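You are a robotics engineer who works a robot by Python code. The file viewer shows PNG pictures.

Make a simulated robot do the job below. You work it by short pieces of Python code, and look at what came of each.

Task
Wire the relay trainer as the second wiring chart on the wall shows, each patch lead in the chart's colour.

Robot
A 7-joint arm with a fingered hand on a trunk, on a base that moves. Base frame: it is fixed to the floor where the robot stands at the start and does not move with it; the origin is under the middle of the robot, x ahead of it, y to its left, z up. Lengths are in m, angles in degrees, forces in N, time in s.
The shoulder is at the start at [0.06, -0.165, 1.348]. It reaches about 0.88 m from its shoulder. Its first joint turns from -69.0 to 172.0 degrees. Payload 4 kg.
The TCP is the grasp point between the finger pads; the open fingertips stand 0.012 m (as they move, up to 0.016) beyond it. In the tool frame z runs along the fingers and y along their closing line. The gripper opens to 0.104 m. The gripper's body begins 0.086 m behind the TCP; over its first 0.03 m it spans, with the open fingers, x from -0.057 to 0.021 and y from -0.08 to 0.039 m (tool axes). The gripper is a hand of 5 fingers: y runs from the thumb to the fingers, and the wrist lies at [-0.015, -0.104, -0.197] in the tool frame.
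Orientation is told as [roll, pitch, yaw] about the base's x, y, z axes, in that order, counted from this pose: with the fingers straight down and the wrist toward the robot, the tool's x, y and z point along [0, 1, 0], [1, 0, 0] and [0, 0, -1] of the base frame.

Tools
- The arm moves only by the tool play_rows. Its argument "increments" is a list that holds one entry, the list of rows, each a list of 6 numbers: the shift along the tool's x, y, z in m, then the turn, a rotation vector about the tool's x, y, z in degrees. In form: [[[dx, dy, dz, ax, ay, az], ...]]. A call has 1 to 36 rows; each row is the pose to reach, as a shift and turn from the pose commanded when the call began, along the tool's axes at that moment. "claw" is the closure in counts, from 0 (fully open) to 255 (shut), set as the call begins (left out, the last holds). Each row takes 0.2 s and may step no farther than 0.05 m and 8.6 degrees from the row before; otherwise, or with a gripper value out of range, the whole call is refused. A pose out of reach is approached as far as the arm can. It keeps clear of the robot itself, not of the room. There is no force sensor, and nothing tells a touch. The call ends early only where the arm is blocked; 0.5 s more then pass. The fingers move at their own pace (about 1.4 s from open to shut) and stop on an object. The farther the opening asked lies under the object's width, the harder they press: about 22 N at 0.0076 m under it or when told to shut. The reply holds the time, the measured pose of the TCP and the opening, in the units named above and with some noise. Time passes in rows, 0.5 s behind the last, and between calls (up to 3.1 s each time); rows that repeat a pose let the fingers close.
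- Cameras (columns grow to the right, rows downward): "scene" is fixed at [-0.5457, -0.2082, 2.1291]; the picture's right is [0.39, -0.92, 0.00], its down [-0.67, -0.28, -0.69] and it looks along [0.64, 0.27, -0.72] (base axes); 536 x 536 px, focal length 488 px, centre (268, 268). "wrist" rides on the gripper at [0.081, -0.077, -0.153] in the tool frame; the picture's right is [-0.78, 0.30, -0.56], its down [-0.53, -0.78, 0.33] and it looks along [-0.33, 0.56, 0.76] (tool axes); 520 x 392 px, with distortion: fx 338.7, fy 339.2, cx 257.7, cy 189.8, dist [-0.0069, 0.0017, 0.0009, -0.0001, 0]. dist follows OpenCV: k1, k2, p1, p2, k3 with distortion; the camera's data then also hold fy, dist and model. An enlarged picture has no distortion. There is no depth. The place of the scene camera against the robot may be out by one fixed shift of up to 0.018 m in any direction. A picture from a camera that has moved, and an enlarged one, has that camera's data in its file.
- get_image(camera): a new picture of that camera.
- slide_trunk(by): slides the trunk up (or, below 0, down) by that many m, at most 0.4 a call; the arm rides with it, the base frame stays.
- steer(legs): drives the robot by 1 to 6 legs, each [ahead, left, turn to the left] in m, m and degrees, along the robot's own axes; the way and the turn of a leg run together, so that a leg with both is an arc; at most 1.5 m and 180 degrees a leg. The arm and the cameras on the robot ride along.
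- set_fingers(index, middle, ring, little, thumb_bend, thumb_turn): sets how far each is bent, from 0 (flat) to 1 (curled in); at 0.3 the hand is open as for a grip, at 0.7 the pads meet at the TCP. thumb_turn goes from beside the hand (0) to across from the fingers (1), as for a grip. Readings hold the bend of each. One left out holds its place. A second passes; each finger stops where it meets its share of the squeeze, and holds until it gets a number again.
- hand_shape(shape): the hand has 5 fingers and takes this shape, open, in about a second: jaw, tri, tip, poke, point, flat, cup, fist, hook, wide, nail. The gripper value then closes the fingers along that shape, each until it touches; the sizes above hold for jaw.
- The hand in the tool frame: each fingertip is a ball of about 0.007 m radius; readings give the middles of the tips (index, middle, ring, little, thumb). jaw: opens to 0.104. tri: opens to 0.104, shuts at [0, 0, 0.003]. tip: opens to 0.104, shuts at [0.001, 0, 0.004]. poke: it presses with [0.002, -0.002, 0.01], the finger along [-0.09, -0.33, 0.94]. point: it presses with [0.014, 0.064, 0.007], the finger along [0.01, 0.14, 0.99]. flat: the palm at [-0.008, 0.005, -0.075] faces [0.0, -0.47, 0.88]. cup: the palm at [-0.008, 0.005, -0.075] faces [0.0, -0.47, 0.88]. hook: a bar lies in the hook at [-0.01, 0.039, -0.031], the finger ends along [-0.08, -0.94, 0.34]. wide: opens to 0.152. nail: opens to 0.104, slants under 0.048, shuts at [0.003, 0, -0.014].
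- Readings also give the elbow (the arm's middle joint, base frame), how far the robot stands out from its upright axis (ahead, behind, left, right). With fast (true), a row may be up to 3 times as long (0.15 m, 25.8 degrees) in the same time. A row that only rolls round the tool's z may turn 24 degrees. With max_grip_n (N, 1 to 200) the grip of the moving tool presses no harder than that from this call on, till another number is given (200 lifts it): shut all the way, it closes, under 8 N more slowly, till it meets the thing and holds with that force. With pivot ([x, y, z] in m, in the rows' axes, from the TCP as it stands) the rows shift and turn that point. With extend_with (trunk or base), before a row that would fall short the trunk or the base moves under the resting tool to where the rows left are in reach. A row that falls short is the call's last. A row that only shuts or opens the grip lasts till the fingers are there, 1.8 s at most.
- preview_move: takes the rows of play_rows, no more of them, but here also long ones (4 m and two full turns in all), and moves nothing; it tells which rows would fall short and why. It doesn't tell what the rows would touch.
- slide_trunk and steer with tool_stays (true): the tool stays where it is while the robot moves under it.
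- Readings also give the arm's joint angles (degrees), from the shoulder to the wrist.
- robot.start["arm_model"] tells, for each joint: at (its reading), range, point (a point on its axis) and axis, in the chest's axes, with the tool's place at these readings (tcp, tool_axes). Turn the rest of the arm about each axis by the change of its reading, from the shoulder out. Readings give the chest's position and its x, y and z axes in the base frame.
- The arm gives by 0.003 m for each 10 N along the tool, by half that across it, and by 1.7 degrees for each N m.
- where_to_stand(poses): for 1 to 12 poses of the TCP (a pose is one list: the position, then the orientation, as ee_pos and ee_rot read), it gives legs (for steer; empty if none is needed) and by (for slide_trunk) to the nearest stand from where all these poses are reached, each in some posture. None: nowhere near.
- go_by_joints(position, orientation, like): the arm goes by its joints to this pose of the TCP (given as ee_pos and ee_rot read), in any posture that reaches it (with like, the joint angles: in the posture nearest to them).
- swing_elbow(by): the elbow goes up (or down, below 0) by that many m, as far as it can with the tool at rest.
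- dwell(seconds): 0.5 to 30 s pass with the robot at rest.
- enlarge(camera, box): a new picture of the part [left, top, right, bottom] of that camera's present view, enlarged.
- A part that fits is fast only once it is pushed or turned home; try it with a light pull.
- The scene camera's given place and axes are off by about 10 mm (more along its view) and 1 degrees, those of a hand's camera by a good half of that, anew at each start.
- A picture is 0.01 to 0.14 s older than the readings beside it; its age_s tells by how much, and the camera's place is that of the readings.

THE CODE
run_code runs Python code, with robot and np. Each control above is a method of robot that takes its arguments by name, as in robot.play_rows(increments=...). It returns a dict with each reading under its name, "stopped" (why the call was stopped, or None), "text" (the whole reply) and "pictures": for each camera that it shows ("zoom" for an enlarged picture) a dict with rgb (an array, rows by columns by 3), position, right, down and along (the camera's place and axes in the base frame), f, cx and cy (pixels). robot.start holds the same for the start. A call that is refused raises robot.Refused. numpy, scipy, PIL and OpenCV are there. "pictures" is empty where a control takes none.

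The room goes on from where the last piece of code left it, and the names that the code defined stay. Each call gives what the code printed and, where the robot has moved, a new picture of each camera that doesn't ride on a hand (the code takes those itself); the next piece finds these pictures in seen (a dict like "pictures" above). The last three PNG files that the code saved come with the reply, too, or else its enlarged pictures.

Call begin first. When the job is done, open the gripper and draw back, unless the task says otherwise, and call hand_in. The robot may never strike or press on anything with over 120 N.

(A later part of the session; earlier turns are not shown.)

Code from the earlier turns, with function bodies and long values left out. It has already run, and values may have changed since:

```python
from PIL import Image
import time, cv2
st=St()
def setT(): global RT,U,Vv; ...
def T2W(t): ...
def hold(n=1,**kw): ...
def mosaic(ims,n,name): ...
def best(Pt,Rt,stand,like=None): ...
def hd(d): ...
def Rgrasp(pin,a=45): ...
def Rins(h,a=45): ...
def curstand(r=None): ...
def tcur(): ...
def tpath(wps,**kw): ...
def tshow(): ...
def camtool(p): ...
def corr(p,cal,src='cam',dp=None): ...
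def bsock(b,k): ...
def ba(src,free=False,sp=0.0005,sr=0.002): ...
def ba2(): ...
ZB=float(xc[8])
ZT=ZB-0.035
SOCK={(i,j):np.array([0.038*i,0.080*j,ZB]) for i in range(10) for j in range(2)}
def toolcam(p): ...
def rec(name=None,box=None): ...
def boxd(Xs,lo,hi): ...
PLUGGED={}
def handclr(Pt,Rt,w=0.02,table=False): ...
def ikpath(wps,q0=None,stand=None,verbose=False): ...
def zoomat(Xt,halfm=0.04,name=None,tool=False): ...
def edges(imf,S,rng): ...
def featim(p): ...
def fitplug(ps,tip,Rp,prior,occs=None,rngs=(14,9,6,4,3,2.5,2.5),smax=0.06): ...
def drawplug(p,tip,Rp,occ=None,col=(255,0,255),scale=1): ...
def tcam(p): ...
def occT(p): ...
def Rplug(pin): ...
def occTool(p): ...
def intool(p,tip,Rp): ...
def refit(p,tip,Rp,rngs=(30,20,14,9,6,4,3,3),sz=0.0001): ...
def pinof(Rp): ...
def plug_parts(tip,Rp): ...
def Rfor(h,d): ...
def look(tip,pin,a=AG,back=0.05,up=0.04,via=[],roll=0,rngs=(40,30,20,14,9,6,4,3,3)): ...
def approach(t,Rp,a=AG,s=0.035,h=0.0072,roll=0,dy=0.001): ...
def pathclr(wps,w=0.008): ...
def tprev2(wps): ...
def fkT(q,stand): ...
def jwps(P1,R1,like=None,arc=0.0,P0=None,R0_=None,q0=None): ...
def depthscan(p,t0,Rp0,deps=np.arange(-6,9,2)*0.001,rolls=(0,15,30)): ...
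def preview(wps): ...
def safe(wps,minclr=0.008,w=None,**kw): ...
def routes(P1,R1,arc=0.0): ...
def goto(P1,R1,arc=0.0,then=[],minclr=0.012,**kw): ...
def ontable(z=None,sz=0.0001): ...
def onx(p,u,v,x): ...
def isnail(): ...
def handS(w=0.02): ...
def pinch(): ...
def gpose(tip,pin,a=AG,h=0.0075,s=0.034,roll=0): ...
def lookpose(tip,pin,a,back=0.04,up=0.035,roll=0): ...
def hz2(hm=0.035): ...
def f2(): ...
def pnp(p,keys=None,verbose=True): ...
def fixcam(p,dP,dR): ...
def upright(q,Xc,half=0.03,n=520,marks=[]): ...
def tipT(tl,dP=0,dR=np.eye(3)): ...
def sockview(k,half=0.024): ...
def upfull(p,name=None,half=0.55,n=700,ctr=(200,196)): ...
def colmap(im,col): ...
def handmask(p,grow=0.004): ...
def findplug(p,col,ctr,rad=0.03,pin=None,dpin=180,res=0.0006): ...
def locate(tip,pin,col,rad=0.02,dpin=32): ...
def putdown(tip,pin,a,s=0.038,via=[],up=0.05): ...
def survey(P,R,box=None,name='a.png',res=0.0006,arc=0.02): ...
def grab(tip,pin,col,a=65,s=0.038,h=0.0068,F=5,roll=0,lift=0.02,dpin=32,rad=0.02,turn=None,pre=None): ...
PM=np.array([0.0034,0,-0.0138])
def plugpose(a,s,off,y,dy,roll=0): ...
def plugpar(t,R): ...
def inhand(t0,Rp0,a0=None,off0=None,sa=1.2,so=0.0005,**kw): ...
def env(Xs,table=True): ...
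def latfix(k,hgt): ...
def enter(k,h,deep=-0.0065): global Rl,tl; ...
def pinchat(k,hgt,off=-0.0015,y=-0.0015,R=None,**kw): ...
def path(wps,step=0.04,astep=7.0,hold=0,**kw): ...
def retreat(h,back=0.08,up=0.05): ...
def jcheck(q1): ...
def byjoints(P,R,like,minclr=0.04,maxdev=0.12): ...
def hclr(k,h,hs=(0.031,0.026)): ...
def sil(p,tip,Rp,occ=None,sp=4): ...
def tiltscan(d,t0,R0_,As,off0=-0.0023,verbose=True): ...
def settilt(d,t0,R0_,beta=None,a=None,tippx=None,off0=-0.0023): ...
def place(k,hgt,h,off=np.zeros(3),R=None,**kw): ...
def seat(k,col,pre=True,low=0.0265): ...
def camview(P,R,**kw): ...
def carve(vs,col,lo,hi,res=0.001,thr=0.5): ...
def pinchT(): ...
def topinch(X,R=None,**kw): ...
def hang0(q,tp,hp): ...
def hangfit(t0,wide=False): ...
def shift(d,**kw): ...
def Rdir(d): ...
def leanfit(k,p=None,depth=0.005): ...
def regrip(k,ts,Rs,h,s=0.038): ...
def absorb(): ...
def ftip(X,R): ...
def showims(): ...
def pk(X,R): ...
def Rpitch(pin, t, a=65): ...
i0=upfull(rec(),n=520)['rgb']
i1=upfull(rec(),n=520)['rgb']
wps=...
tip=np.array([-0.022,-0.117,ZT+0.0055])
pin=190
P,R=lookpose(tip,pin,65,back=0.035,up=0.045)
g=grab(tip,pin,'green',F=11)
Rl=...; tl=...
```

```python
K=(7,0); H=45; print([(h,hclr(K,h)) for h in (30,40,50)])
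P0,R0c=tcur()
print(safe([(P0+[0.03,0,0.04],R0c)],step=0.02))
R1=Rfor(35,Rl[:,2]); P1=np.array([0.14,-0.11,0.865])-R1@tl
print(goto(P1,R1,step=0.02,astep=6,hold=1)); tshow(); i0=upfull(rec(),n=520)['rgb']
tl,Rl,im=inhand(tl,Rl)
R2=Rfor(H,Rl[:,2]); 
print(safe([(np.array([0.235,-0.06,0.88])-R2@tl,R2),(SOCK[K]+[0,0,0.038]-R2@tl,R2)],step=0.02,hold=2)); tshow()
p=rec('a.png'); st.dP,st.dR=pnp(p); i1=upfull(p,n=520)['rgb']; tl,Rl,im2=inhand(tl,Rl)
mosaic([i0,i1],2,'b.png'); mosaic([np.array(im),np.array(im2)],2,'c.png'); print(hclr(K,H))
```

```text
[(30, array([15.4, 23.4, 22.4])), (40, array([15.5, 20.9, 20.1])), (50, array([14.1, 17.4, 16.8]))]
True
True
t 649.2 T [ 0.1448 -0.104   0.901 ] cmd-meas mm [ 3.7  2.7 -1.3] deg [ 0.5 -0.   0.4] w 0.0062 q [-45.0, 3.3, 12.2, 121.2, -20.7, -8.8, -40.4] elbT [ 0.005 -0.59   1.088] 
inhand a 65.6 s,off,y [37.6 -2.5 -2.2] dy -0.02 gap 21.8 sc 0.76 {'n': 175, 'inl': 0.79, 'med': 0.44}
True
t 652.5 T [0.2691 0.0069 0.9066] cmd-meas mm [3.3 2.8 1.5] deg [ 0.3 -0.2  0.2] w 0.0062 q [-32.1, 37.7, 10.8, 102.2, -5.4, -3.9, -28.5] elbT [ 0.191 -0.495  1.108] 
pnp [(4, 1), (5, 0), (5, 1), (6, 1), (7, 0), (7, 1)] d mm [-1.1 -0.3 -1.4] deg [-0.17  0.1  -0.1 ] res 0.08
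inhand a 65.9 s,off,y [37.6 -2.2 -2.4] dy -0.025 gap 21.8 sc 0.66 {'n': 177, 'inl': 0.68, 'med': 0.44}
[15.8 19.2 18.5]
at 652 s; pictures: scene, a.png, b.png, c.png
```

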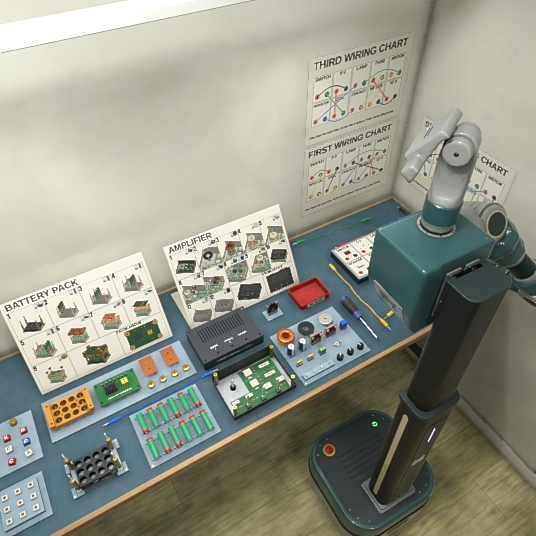

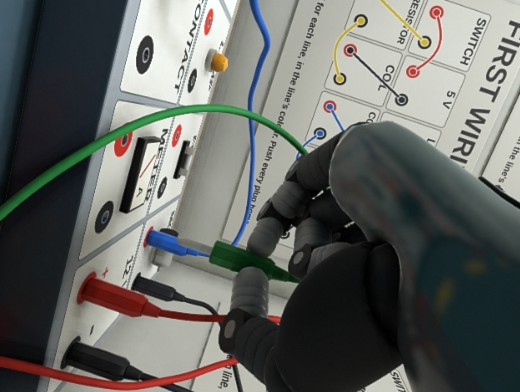

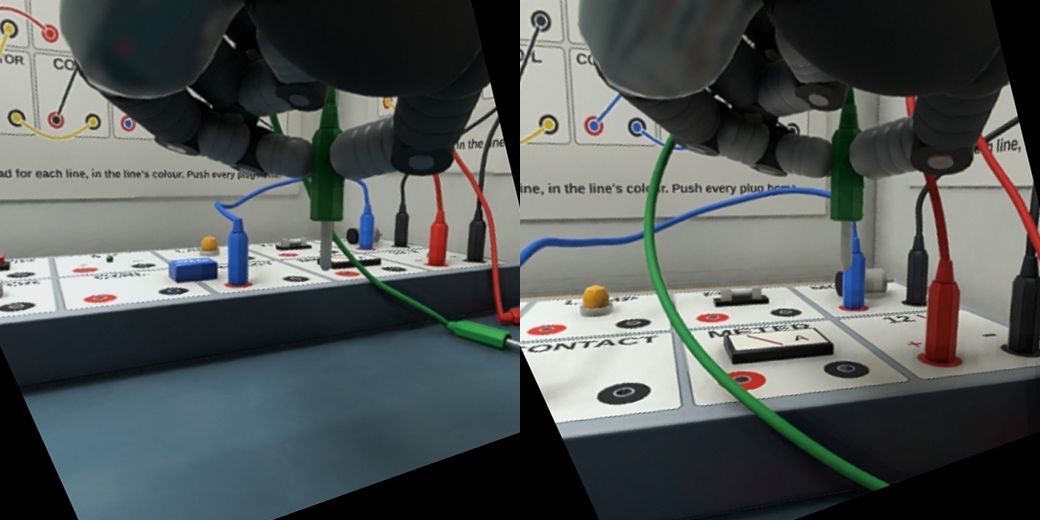

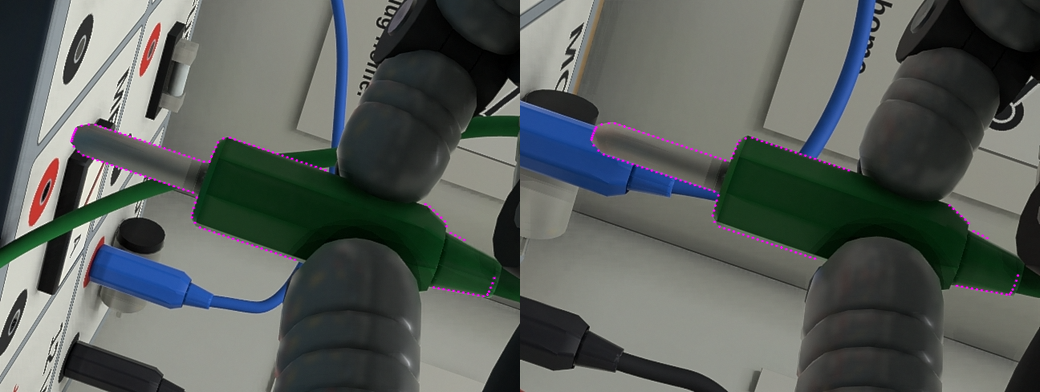

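```python
ims=enter(K,H); mosaic(ims,3,'c.png')
```

```text
pnp [(4, 1), (5, 0), (5, 1), (6, 1), (7, 0), (7, 1)] d mm [-1.7 -0.5 -0.2] deg [-0.3  -0.04 -0.11] res 0.06
inhand a 66.0 s,off,y [37.6 -2.1 -2.4] dy -0.023 gap 21.8 sc 0.71 {'n': 173, 'inl': 0.74, 'med': 0.4}
latfix mm [-0.26  0.12  0.06]
t 657.7 T [0.2713 0.0092 0.8649] cmd-meas mm [ 3.4  1.3 -1.2] deg [ 0.3 -0.1  0.2] w 0.0063 q [-27.8, 33.3, 8.6, 93.6, -8.0, 2.4, -30.8] elbT [ 0.173 -0.483  1.082]
at 658 s; pictures: scene, c.png
```

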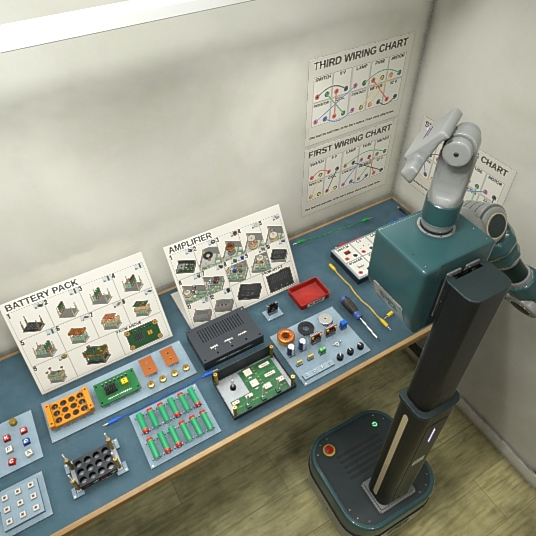

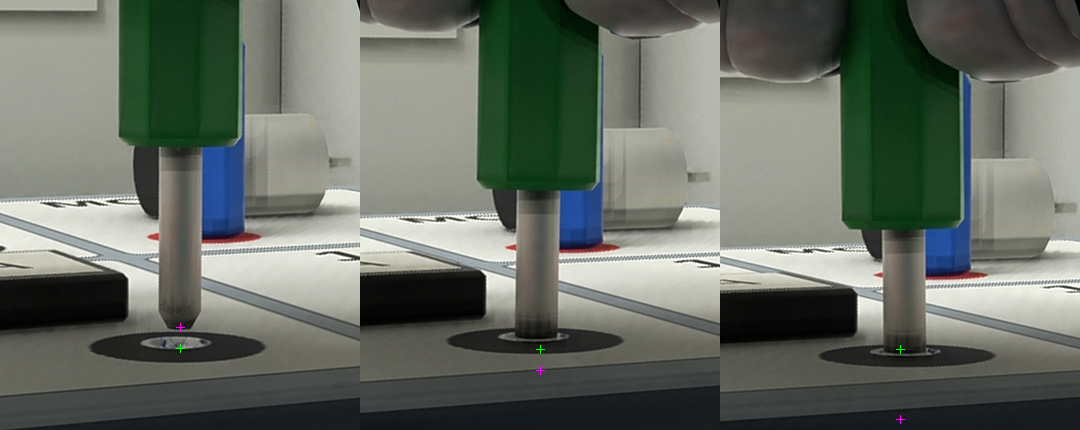

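```python
ims=seat(K,'green',low=0.0275); mosaic(ims,4,'c.png')
P0,R0c=tcur(); i0=upfull(rec(),n=520)['rgb']
tpath([(P0-0.025*hd(H)+[0,0,0.006],R0c)],step=0.012,hold=1); i1=upfull(rec(),n=520)['rgb']
tpath([(P0-0.06*hd(H)+[0,0,0.04],R0c)],step=0.012,hold=1); i2=upfull(rec(),n=520)['rgb']; mosaic([i0,i1,i2],3,'b.png')
```

```text
0.0 [0.77, 0.98, 1.0, 1.0, 0.5, 1.0] [[5.2, 1.8, -13.9], [-7.7, -3.7, -54.8], [-24.9, -7.6, -62.9], [3.1, -8.3, -15.2]]
t 666.8 T [0.272  0.0085 0.8692] cmd-meas mm [ 3.8  1.8 -9.1] deg [-0.1  0.1  0. ] w 0.0 q [-27.8, 33.8, 8.8, 93.5, -7.9, 2.8, -30.4] elbT [ 0.175 -0.48   1.085]
at 673 s; pictures: scene, c.png, b.png
```

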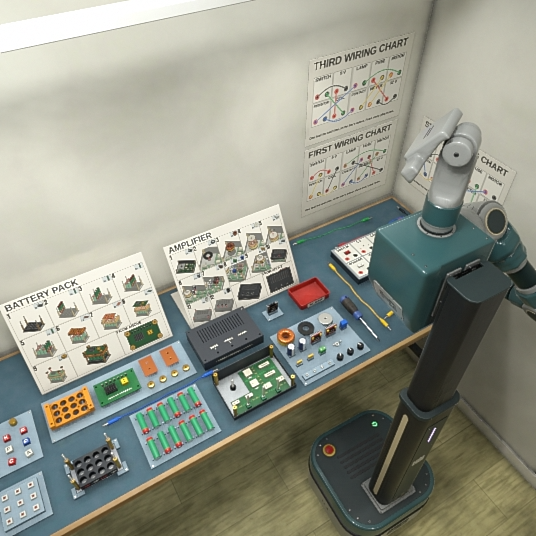

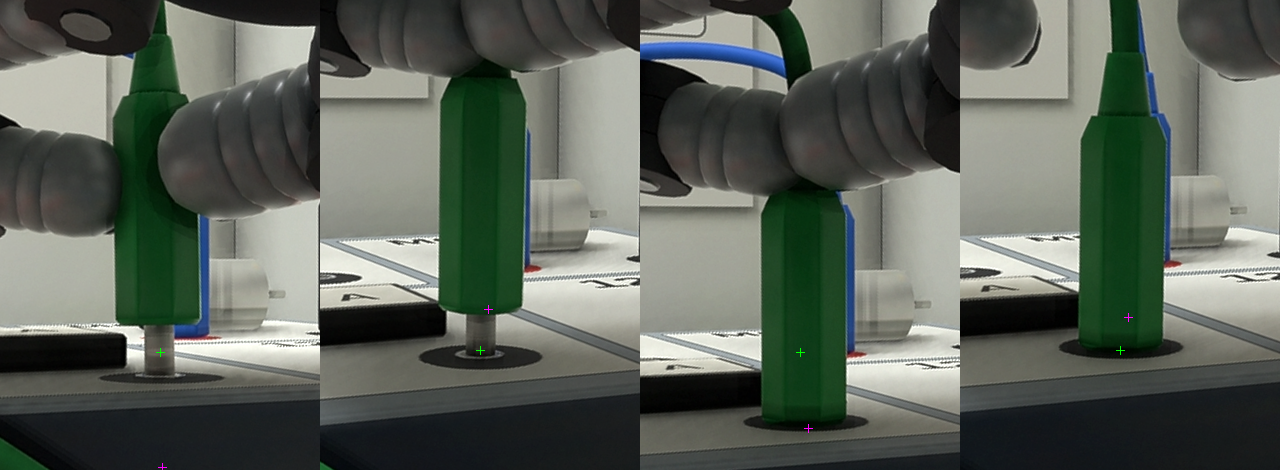

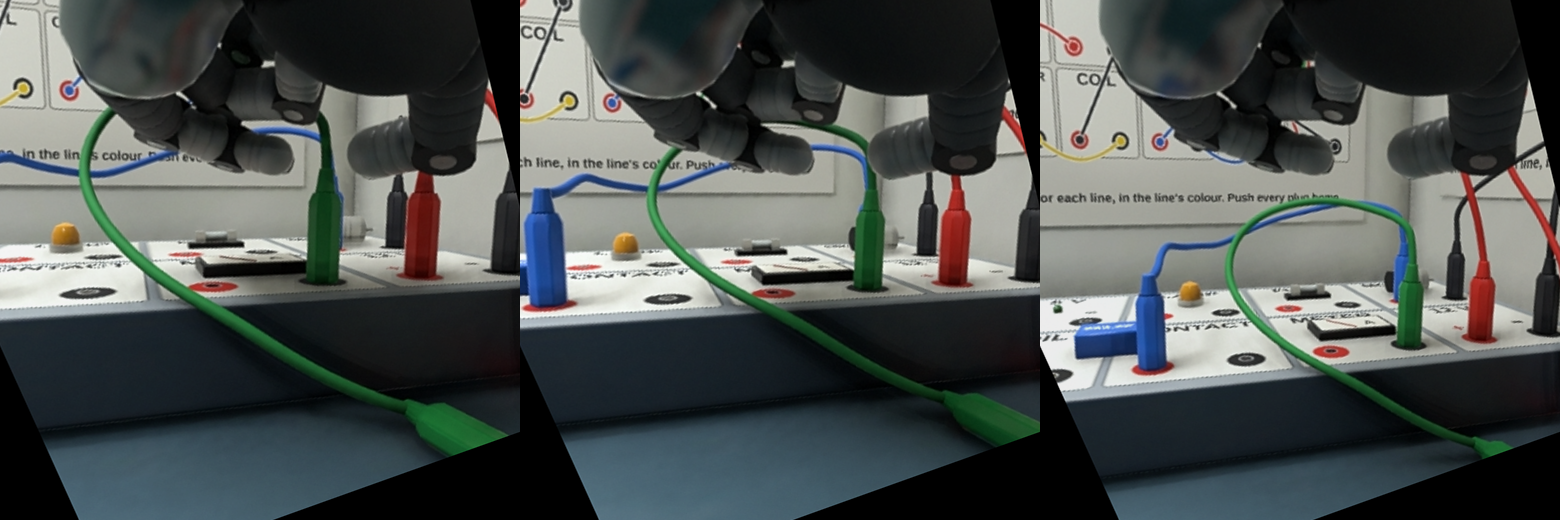

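```python
P0,R0c=tcur(); safe([(P0-0.04*hd(H)+[0,0,0.04],R0c)],step=0.02)
vs=[camview(*pk((0.24,-0.06,0.96),Rins(45,35))),camview(*pk((0.27,-0.04,0.96),Rins(10,25))),camview(*pk((0.26,-0.07,0.96),Rins(70,12)))]
mosaic([q['rgb'] for q in vs],3,'a.png'); tshow()
def plotcloud(Gs,cols,name='b.png',lo=(0.0,-0.18,0.79),hi=(0.42,0.2,0.99),res=0.0006):
    W=int((hi[0]-lo[0])/res); Hh=int((hi[1]-lo[1])/res); Hz=int((hi[2]-lo[2])/res)
    im=np.full((Hh+Hz,W+Hz,3),235,np.uint8)
    top=lambda X:(int((X[0]-lo[0])/res),int((hi[1]-X[1])/res)); fr=lambda X:(int((X[0]-lo[0])/res),Hh+int((hi[2]-X[2])/res)); sd=lambda X:(W+int((X[2]-lo[2])/res),int((hi[1]-X[1])/res))
    for u in np.arange(np.ceil(lo[0]/0.05)*0.05,hi[0],0.05): x=top((u,0))[0]; cv2.line(im,(x,0),(x,Hh+Hz),(200,200,200)); cv2.putText(im,f'{u:.2f}',(x+2,12),0,0.4,(0,0,0))
    for v in np.arange(np.ceil(lo[1]/0.05)*0.05,hi[1],0.05): y=top((0,v))[1]; cv2.line(im,(0,y),(W+Hz,y),(200,200,200)); cv2.putText(im,f'{v:.2f}',(2,y-2),0,0.4,(0,0,0))
    for z in np.arange(0.8,hi[2],0.05): y=fr((0,0,z))[1]; cv2.line(im,(0,y),(W,y),(200,200,200)); cv2.putText(im,f'{z:.2f}',(2,y-2),0,0.4,(0,0,0)); x=sd((0,0,z))[0]; cv2.line(im,(x,0),(x,Hh),(200,200,200))
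    cv2.rectangle(im,top((-0.03,-0.026)),top((0.372,0.148)),(90,90,90)); cv2.rectangle(im,fr((-0.03,0,0.8)),fr((0.372,0,ZB)),(90,90,90)); cv2.rectangle(im,sd((0,-0.026,0.8)),sd((0,0.148,ZB)),(90,90,90))
    for k,X in SOCK.items(): cv2.circle(im,top(X),int(0.005/res),(0,0,0),-1 if k in PLUGGED else 1)
    for G,c in zip(Gs,cols):
        for X in G:
            for fn in (top,fr,sd): cv2.circle(im,fn(X),1,c,-1)
    Image.fromarray(im).save(name)
CC={'green':(0,150,0),'red':(220,0,0),'blue':(0,0,255),'yellow':(200,160,0),'black':(0,0,0)}
G=carve(vs,'green',(0.13,-0.13,0.80),(0.34,0.08,0.93),res=0.0012); print(len(G)); plotcloud([G],[CC['green']])
```

```text
pnp [(3, 0), (5, 0), (6, 0)] d mm [-1.4  0.9  0.3] deg [0.11 0.01 0.08] res 0.04
pnp [(5, 0), (5, 1), (6, 0), (6, 1)] d mm [-1.2  0.6 -0.2] deg [-0.34 -0.05 -0.13] res 0.06
pnp [(6, 0)] d mm [-1.4  0.1  0.4] deg [0.04 0.15 0.07] res 0.01
t 681.7 T [ 0.2601 -0.0669  0.9466] cmd-meas mm [3.2 2.1 0.8] deg [0.3 0.1 0.1] w 0.0206 q [-37.7, 66.6, 23.5, 96.4, 107.1, -60.4, -93.1] elbT [ 0.297 -0.432  1.23 ] 
8102
at 682 s; pictures: scene, a.png, b.png
```

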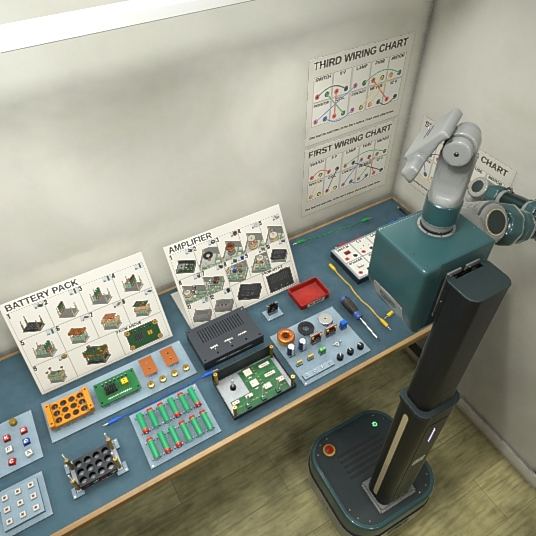

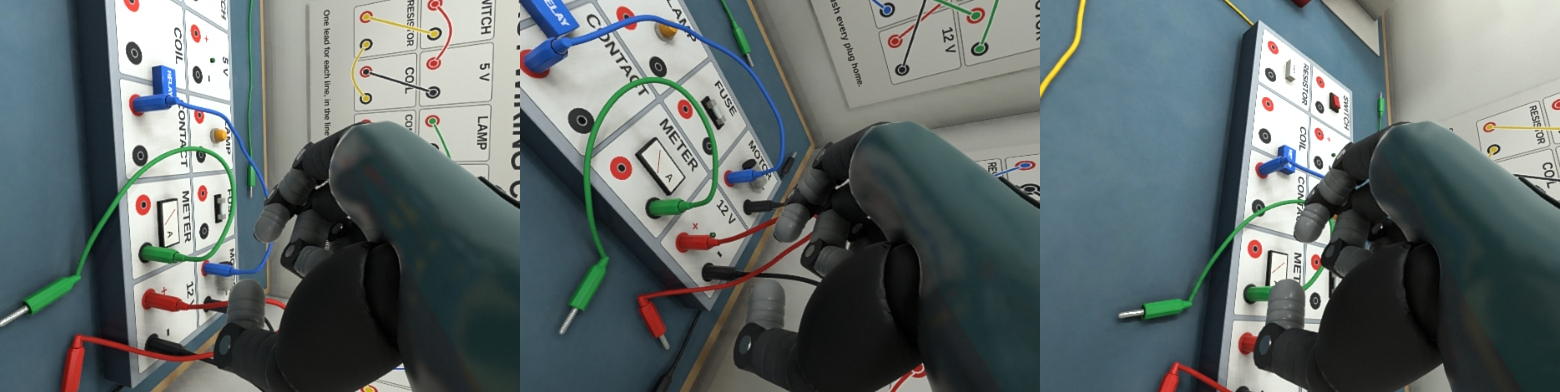

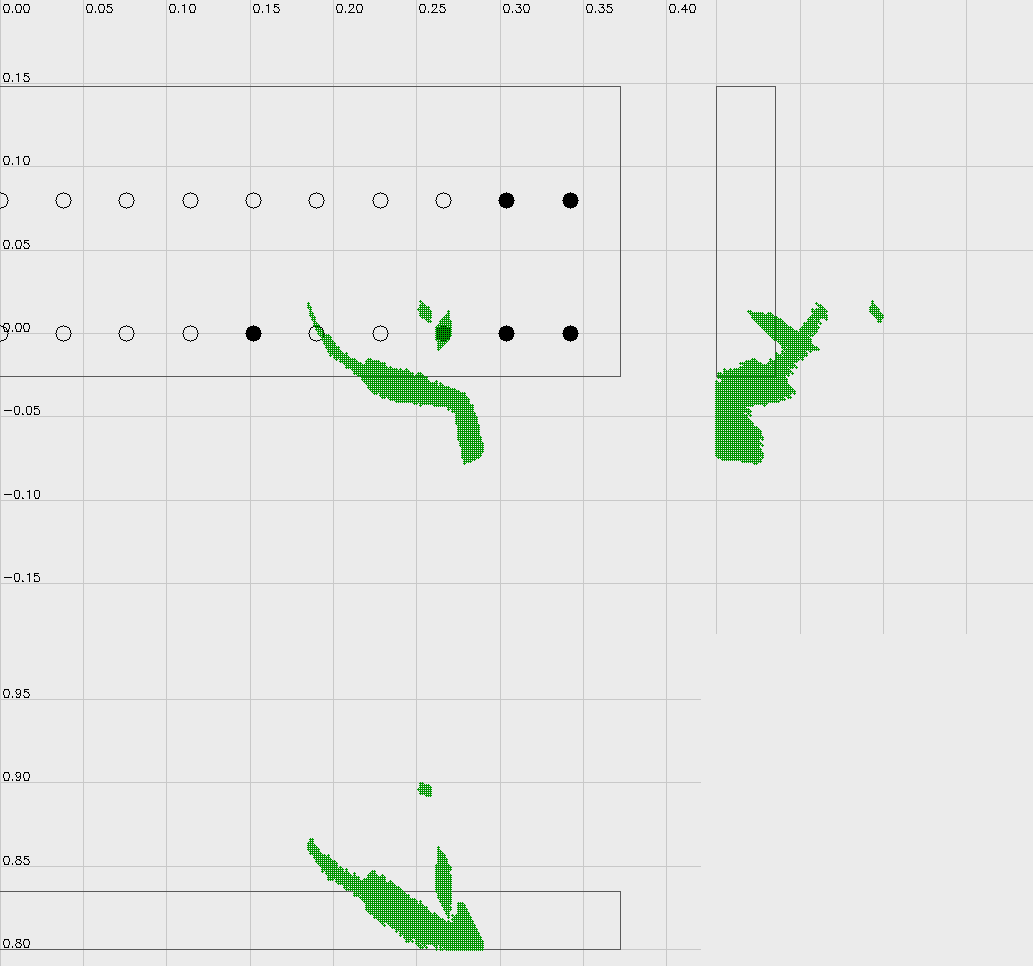

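```python
def hclr2(k,h,a,hs=((0.0315,0.008),(0.044,0.016),(0.036,0.0),(0.0225,0.008))):
    R=Rins(h,a); return np.round(np.array([handclr(SOCK[k]+[0,0,hg]-R@PM,R,w).min() for hg,w in hs])*1000,1)
for a in (65,50,35):
    for h in (10,20,30,45,60,75): print(a,h,hclr2((7,1),h,a))
tip=np.array([0.286,-0.093,ZT+0.0055])
for a in (-90,-80,-70,90,80):
    for s in (0.03,0.038):
        P,R=gpose(tip,277,a,0.0068,s); b=best(P,R,curstand()); print(a,s,round(handclr(P,R,0.022).min()*1000,1),None if b is None else (np.round(b['q']),round(b['sc'])))
```

```text
65 10 [-0.  11.8  4.5 -9. ]
65 20 [ 8.8 18.5 12.1  3.5]
65 30 [14.  19.9 16.5  6.2]
65 45 [11.8 19.4 14.9  8.1]
65 60 [ 9.3 13.6 13.   2.9]
65 75 [3.1 7.1 5.6 1.1]
50 10 [15.3 27.7 20.1  6.3]
50 20 [15.4 25.7 20.3  6.4]
50 30 [15.6 23.1 20.8  6.9]
50 45 [15.9 18.9 18.1  8.9]
50 60 [ 9.8 13.1 12.   8.4]
50 75 [ 2.7  7.1  4.8 -0.1]
35 10 [16.  27.8 20.7  7. ]
35 20 [16.  25.2 20.9  7. ]
35 30 [16.3 22.6 21.4  7.5]
35 45 [15.2 18.2 17.3  9.3]
35 60 [ 9.  12.4 10.7  6.9]
35 75 [ 1.2  6.7  3.9 -1.6]
-90 0.03 17.4 (array([ 44.,  68., -98.,  93.,  28., -67., 141.]), 30)
-90 0.038 9.6 (array([  46.,   67., -100.,   92.,   29.,  -67.,  141.]), 30)
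-80 0.03 11.5 (array([  60.,   62., -117.,   89.,   42.,  -69.,  136.]), 30)
-80 0.038 3.8 (array([  53.,   63., -106.,   87.,   40.,  -72.,  132.]), 30)
-70 0.03 5.9 (array([  56.,   59., -108.,   83.,   47.,  -77.,  123.]), 30)
-70 0.038 -2.0 (array([  57.,   58., -109.,   81.,   48.,  -77.,  123.]), 30)
90 0.03 -5.2 (array([ 58.,  21., 122.,  45., 103.,  93.,   4.]), 22)
90 0.038 -6.6 (array([ 58.,  21., 121.,  43., 103.,  93.,   5.]), 22)
80 0.03 -13.4 (array([  29.,   48.,  -36.,   34.,   92.,  -92., -128.]), 22)
80 0.038 -13.4 (array([  32.,   47.,  -39.,   31.,   93.,  -92., -129.]), 23)
at 682 s; pictures: none, as the robot has not moved
```

```python
tip=np.array([0.286,-0.093,ZT+0.0055]); pin=277
t0,Rp0,im0=None,None,None
q=vs[2]; pp=dict(q); pp['position']=T2W(q['position'])
for kk in('right','down','along'): pp[kk]=RT@q[kk]
print(findplug(rec(),'green',tip-0.03*hd(pin),0.02,pin,30))
P,R=lookpose(tip,pin,-90,back=0.02,up=0.05); print(P)
ok=goto(np.array([0.22,-0.14,0.95]),R,then=[(P+[0,0,0.03],R),(P,R)],hold=2,minclr=0.008,step=0.03); tshow(); p=rec('a.png')
```

```text
(np.float32(1.1707997), array([ 0.2901, -0.0923,  0.8055]), np.int64(283))
[ 0.2873 -0.1037  0.843 ]
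 route [ -61.4194  144.8288  -12.3866  132.113    36.8638  -54.4108 -167.4954] would fall short: row 13, 14 (row 13: joint 1, 7 at its end (1 is at the shoulder); short by 0.06 m and 0.0 de
 route [ -10.1445   -6.5143   32.3771  132.113   153.0752   93.296  -139.3234] would fall short: row 7, 8, 9, 10, 11, 12, 13 (row 7: the arm would meet the robot's body; short by 0.004 m an
t 690.2 T [ 0.2844 -0.1057  0.8435] cmd-meas mm [ 2.9  2.  -0.5] deg [ 0.4 -0.2  0.2] w 0.0206 q [-13.9, 66.9, -25.3, 107.2, 17.7, -80.1, 122.2] elbT [ 0.295 -0.387  1.197]
at 690 s; pictures: scene, a.png
```

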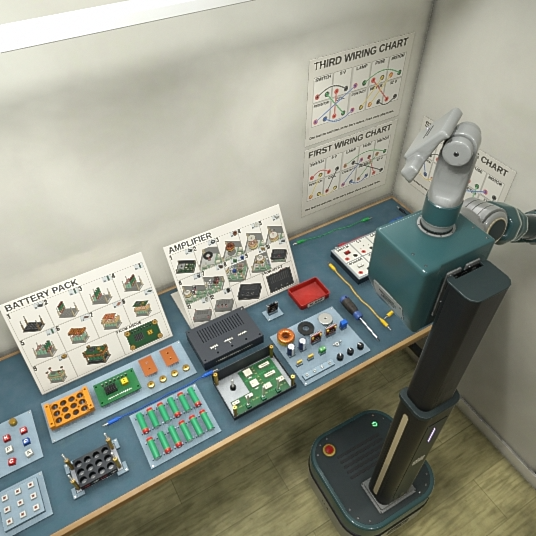

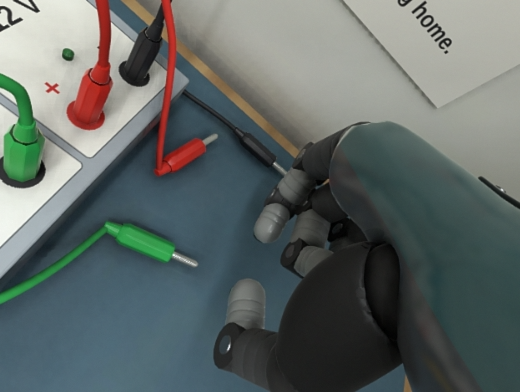

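```python
st.a0=-90; st.dP=np.zeros(3); st.dR=np.eye(3)
g=grab(np.array([0.290,-0.0923,ZT+0.0055]),283,'green',a=-90,s=0.031,F=7)
showims()
if g:
    tl,Rl=g
    print(putdown(np.array([0.205,-0.15]),245,-90,s=0.031)); tshow()
    P0,R0c=tcur(); shift([-0.01,-0.02,0.02],hold=1); p=rec('a.png'); print(findplug(p,'green',np.array([0.218,-0.123]),0.02,245,30))
```

```text
look 1.18 [ 0.2885 -0.0916  0.8056] -78.2 moved 0.9 {'n': 163, 'inl': 0.95, 'med': 0.11}
near [ 0.2892 -0.0916  0.8057] -78.3 {'n': 140, 'inl': 0.94, 'med': 0.4}
inhand a -90.0 s,off,y [30.6  2.2 -1.4] dy 0.042 gap 20.7 sc 0.86 {'n': 122, 'inl': 0.96, 'med': 0.14}
True
t 703.7 T [ 0.2144 -0.128   0.8448] cmd-meas mm [ 2.5  3.6 -0.8] deg [ 0.  -0.1 -0.1] w 0.022 q [-8.2, 49.3, -20.8, 108.8, 17.9, -109.2, 139.4] elbT [ 0.237 -0.385  1.113] 
(np.float32(1.1628475), array([ 0.205 , -0.15  ,  0.8055]), np.int64(251))
at 705 s; pictures: scene, c.png, a.png
```

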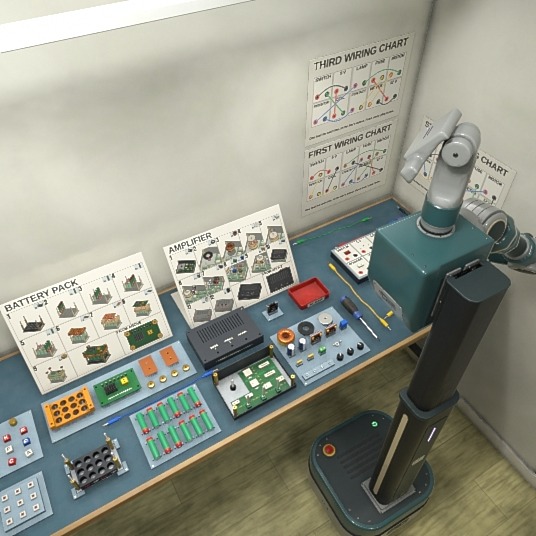

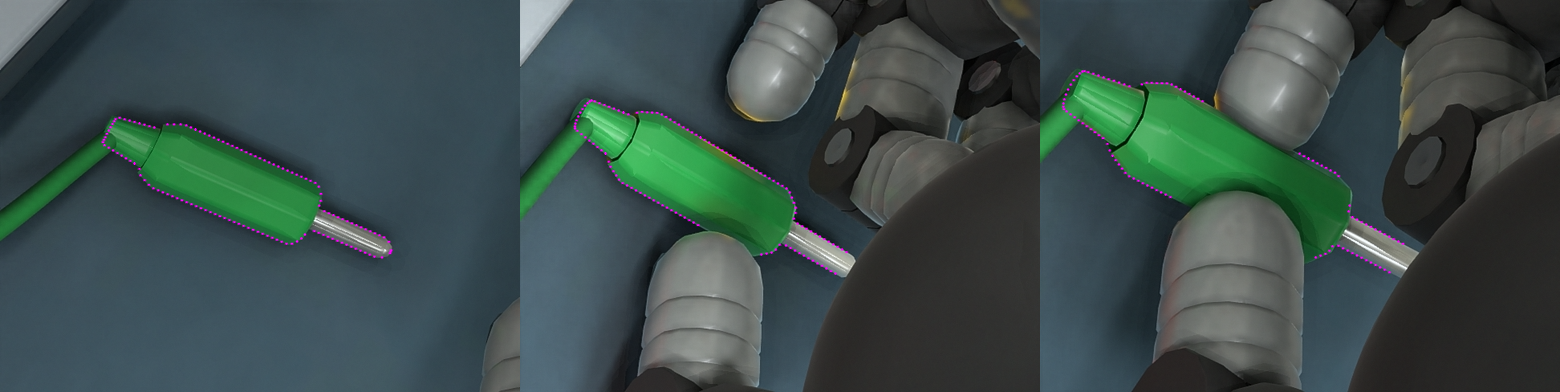

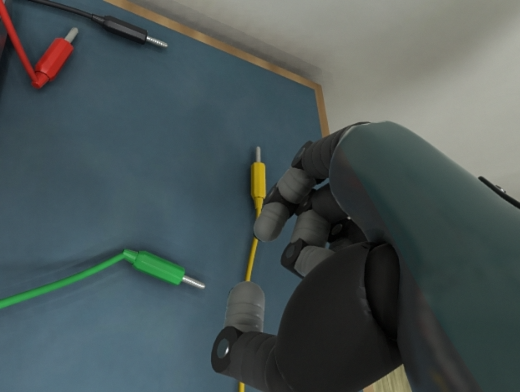

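```python
tip=np.array([0.205,-0.15,ZT+0.0055]); pin=251
P,R=lookpose(tip,pin,65,back=0.025,up=0.045); print(P,best(P,R,curstand()))
safe([(np.array([0.2,-0.13,0.90]),tcur()[1])])
ok=goto(np.array([0.2,-0.13,0.93]),R,then=[(P+[0,0,0.03],R),(P,R)],hold=2,minclr=0.008,step=0.03); tshow(); p=rec('a.png')
if ok:
    st.a0=65; g=grab(tip,pin,'green',F=11); showims()
    if g: tl,Rl=g
```

```text
[ 0.223  -0.0976  0.8382] {'q': array([ 11.4016,  57.4246, -26.971 ,  60.8447, 105.236 , -86.7747, -86.6761]), 'el': array([ 0.2669, -0.313 ,  1.1559]), 'mar': np.float64(28.225300099442762), 'cl': np.float64(0.055319122109225176), 'sc': np.float64(27.65956105461259)}
t 715.3 T [ 0.221  -0.0999  0.8394] cmd-meas mm [ 2.1  2.3 -1.2] deg [0.4 0.1 0.1] w 0.022 q [8.4, 54.7, -19.7, 63.1, -80.2, 89.2, 95.8] elbT [ 0.257 -0.322  1.144] 
look 0.92 [ 0.2059 -0.1496  0.8055] -110.5 moved 1.3 {'n': 140, 'inl': 0.94, 'med': 0.06}
near [ 0.2058 -0.1492  0.8056] -110.5 {'n': 164, 'inl': 0.9, 'med': 0.19}
inhand a 64.1 s,off,y [38.2 -2.3 -2.4] dy -0.129 gap 20.8 sc 0.81 {'n': 166, 'inl': 0.88, 'med': 0.16}
at 722 s; pictures: scene, a.png, c.png
```

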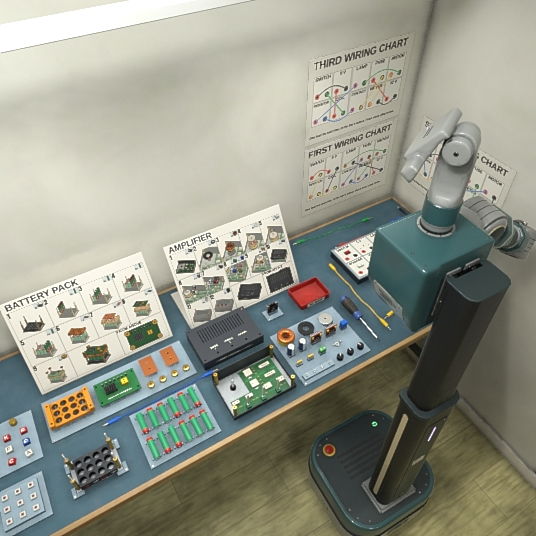

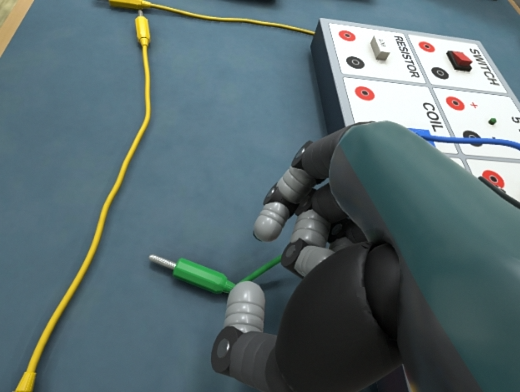

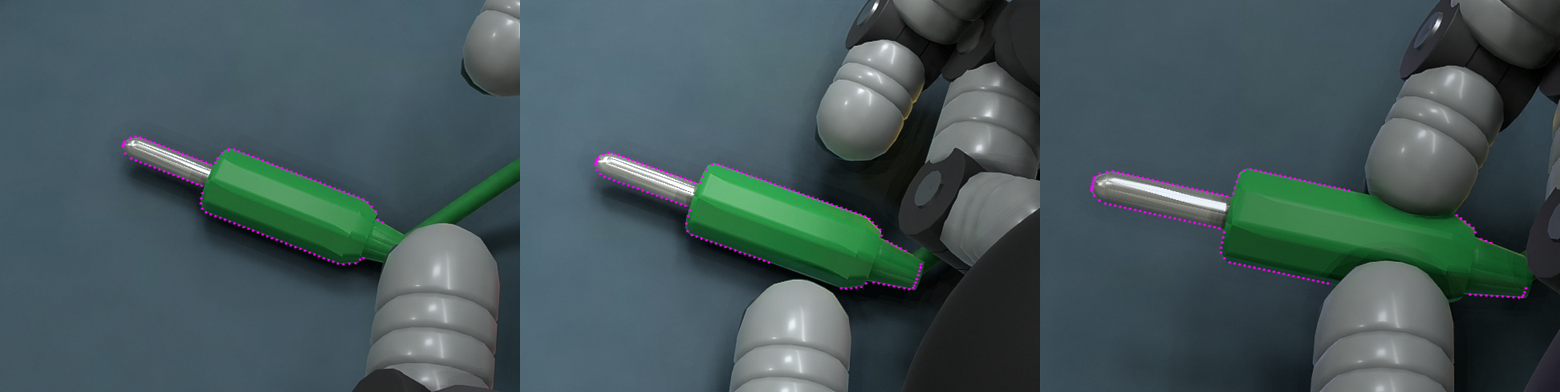

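```python
K=(7,1); H=45; print([(h,hclr(K,h)) for h in (30,40,45,50)])
P0,R0c=tcur()
print(safe([(P0+[0.0,0,0.03],R0c)],step=0.02))
R1=Rfor(55,Rl[:,2]); P1=np.array([0.19,-0.09,0.86])-R1@tl
print(goto(P1,R1,step=0.02,astep=6,hold=1)); tshow(); i0=upfull(rec(),n=520)['rgb']
tl,Rl,im=inhand(tl,Rl)
R2=Rfor(H,Rl[:,2]); 
print(safe([(np.array([0.205,-0.01,0.885])-R2@tl,R2),(np.array([0.235,0.045,0.885])-R2@tl,R2),(SOCK[K]+[0,0,0.038]-R2@tl,R2)],step=0.015,hold=2)); tshow()
p=rec('a.png'); st.dP,st.dR=pnp(p); i1=upfull(p,n=520)['rgb']; tl,Rl,im2=inhand(tl,Rl)
mosaic([i0,i1],2,'b.png'); mosaic([np.array(im),np.array(im2)],2,'c.png'); print(hclr(K,H))
```

```text
[(30, array([10.4, 15.4, 13.1])), (40, array([ 8.3, 16.3, 12. ])), (45, array([ 7.2, 15.7, 10.9])), (50, array([ 5.8, 16. , 11.1]))]
True
True
t 727.6 T [ 0.1908 -0.0816  0.895 ] cmd-meas mm [3.5 2.8 0.2] deg [0.2 0.2 0.4] w 0.0062 q [-40.8, 12.3, 26.3, 108.7, -69.7, 27.6, 20.5] elbT [ 0.06  -0.567  1.076] 
inhand a 64.2 s,off,y [38.3 -2.7 -2.4] dy -0.116 gap 20.4 sc 0.71 {'n': 169, 'inl': 0.78, 'med': 0.58}
True
t 731.9 T [0.2697 0.0872 0.9078] cmd-meas mm [2.2 2.7 0.6] deg [ 0.5  0.  -0.1] w 0.0058 q [-16.1, 47.2, -5.3, 92.3, -59.1, -7.4, 38.1] elbT [ 0.232 -0.415  1.111] 
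pnp [(5, 1), (6, 1), (7, 1)] d mm [-1.4  0.2 -1.5] deg [0.03 0.01 0.25] res 0.11
inhand a 64.3 s,off,y [38.2 -2.5 -2.3] dy -0.103 gap 20.4 sc 0.6 {'n': 165, 'inl': 0.81, 'med': 0.29}
[ 7.8 16.6 11.7]
at 732 s; pictures: scene, a.png, b.png, c.png
```

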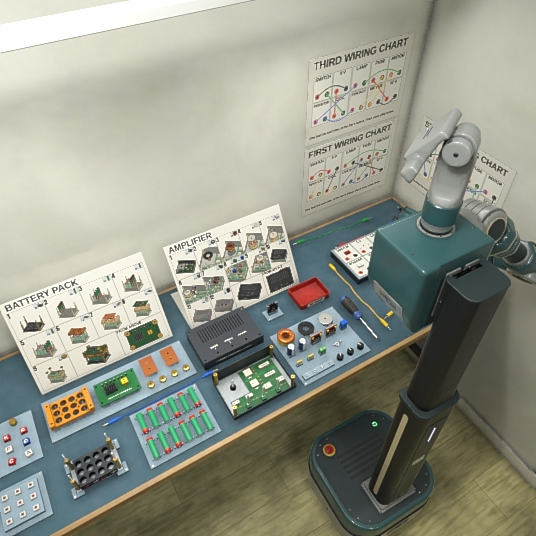

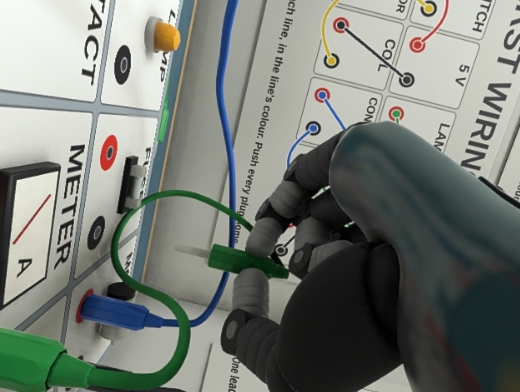

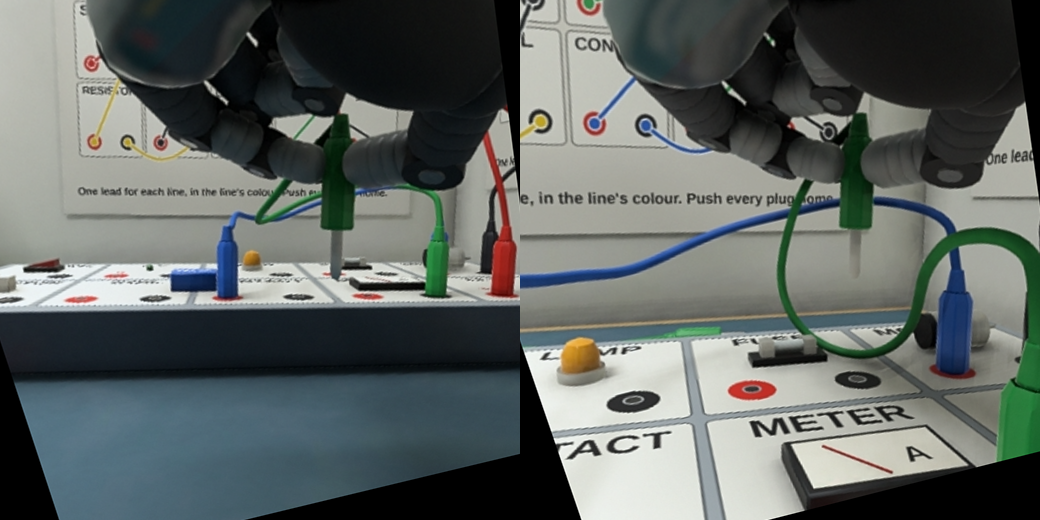

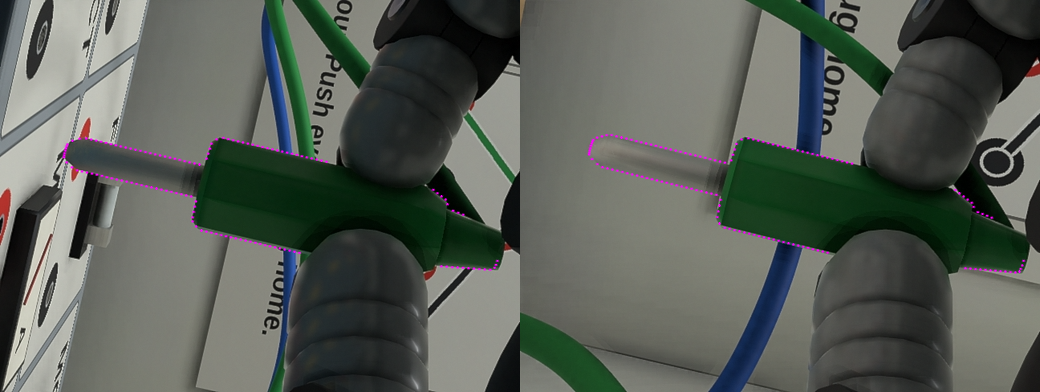

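```python
place(K,0.026,H,step=0.006,hold=2); i0=upfull(rec(),n=520)['rgb']
place(K,0.016,H,step=0.006,hold=2); p=rec(); i1=upfull(p,n=520)['rgb']; pnp(p); i2=sockview(K,0.04)[0]['rgb']; mosaic([i0,i1,i2],3,'c.png')
```

```text
pnp [(5, 1), (6, 1), (7, 1)] d mm [-1.3  0.1 -0.3] deg [ 0.01  0.12 -0.11] res 0.04
at 734 s; pictures: scene, c.png
```

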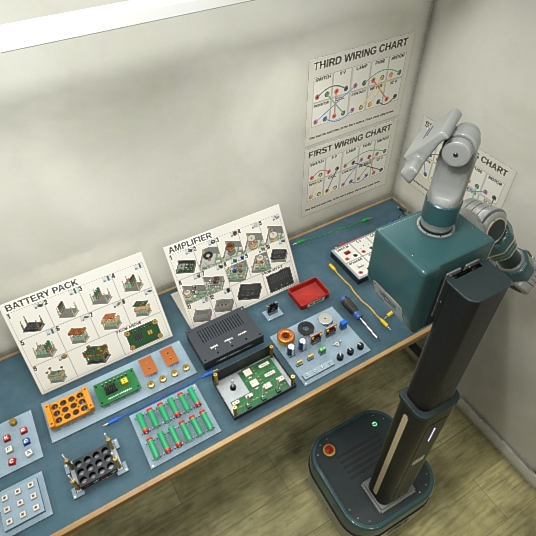

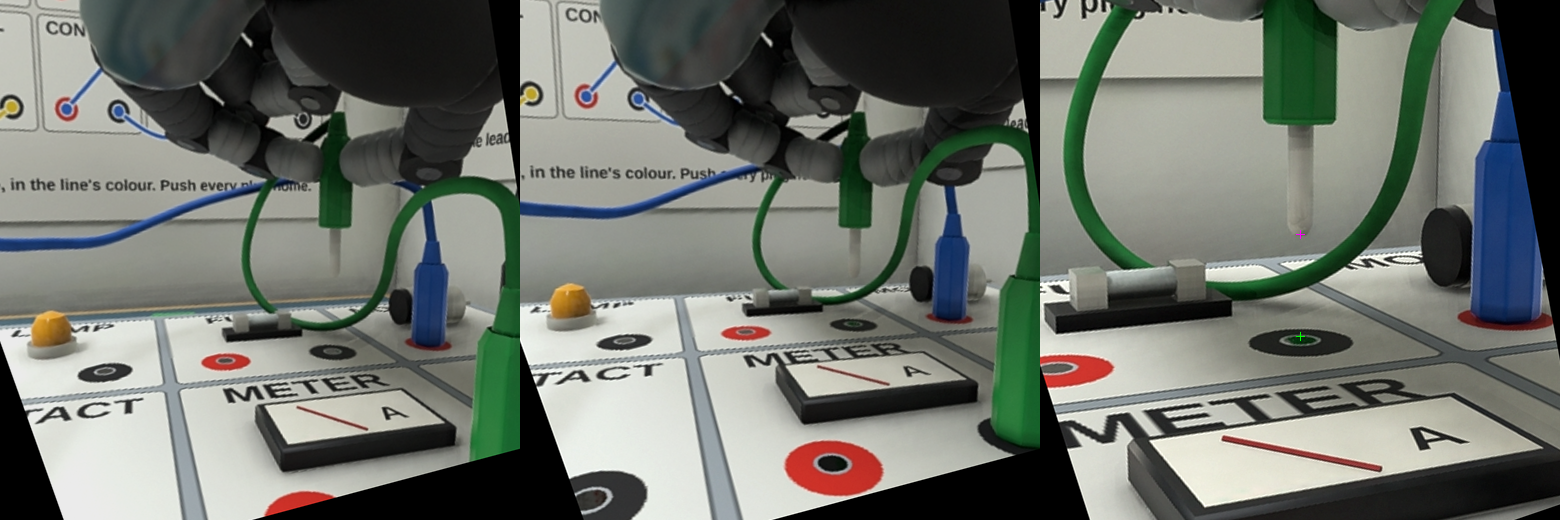

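```python
ims=enter(K,H); mosaic(ims,3,'c.png')
```

```text
pnp [(5, 1), (6, 1), (7, 1)] d mm [-1.5 -0.  -0.8] deg [ 0.01  0.11 -0.17] res 0.07
inhand a 64.2 s,off,y [38.2 -2.4 -2.3] dy -0.101 gap 20.4 sc 0.62 {'n': 156, 'inl': 0.83, 'med': 0.16}
latfix mm [0.35 0.02 0.75]
t 738.2 T [0.2717 0.0878 0.8648] cmd-meas mm [ 1.7  2.2 -1. ] deg [0.5 0.2 0. ] w 0.0057 q [-12.8, 32.7, 4.4, 83.5, -70.3, 5.3, 33.5] elbT [ 0.169 -0.41   1.059]
at 738 s; pictures: scene, c.png
```

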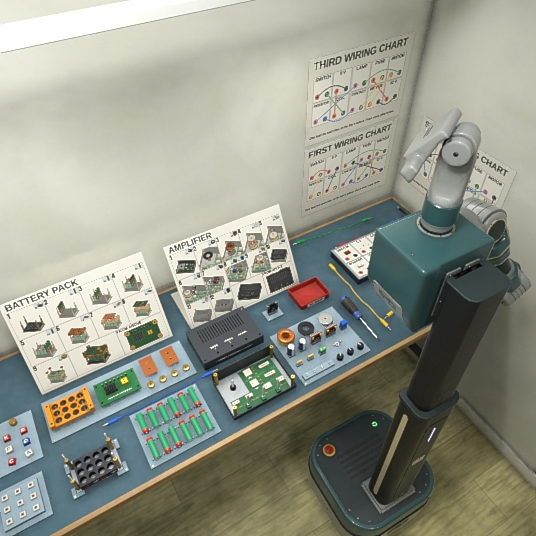

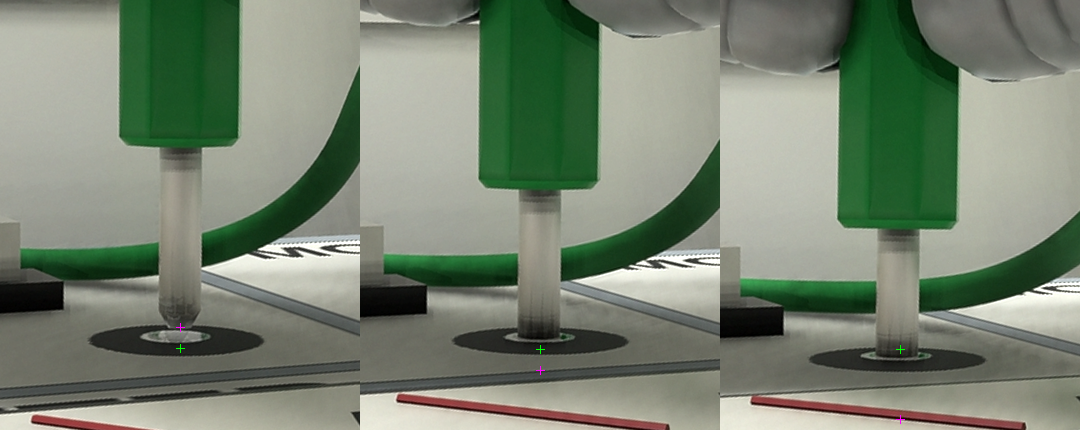

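```python
def seat(k,col,pre=0.0225,low=0.0275):
    ims=[]
    if pre:
        hold(2,claw=255,max_grip_n=18); pinchat(k,pre,off=-0.0023,y=-0.002,step=0.003,hold=1); ims.append(sockview(k,0.034)[0]['rgb'])
        pinchat(k,max(pre,0.0255)+0.001,off=-0.0023,y=-0.002)
    hold(3,claw=215,max_grip_n=12); pinchat(k,0.043,step=0.005,hold=1)
    hold(4,claw=255,max_grip_n=15); ims.append(sockview(k,0.034)[0]['rgb']); f2()
    pinchat(k,low,step=0.003,hold=2); tshow(); ims.append(sockview(k,0.034)[0]['rgb'])
    pinchat(k,0.037,step=0.004); hold(3,claw=205,max_grip_n=12); pinchat(k,0.042,hold=1); ims.append(sockview(k,0.034)[0]['rgb'])
    PLUGGED[k]=col
    return [i[0:470,100:420] for i in ims]
def backoff(H,name='b.png',d=((0.025,0.006),(0.06,0.045))):
    P0,R0c=tcur(); ii=[upfull(rec(),n=520)['rgb']]
    for b,u in d: tpath([(P0-b*hd(H)+[0,0,u],R0c)],step=0.012,hold=1); ii.append(upfull(rec(),n=520)['rgb'])
    mosaic(ii,3,name)
ims=seat(K,'green',pre=0.0245); mosaic(ims,4,'c.png'); backoff(H,d=((0.022,0.012),(0.06,0.055)))
```

```text
0.0 [0.77, 1.0, 1.0, 1.0, 0.5, 1.0] [[4.7, 2.6, -13.8], [-8.8, -3.3, -56.5], [-25.8, -5.8, -63.2], [1.5, -10.4, -14.8]]
t 747.5 T [0.2738 0.0895 0.8657] cmd-meas mm [ 0.9  0.5 -5.9] deg [0.1 0.2 0.1] w 0.0 q [-12.2, 31.8, 5.7, 82.9, -70.0, 6.7, 32.1] elbT [ 0.166 -0.408  1.057]
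at 753 s; pictures: scene, c.png, b.png
```

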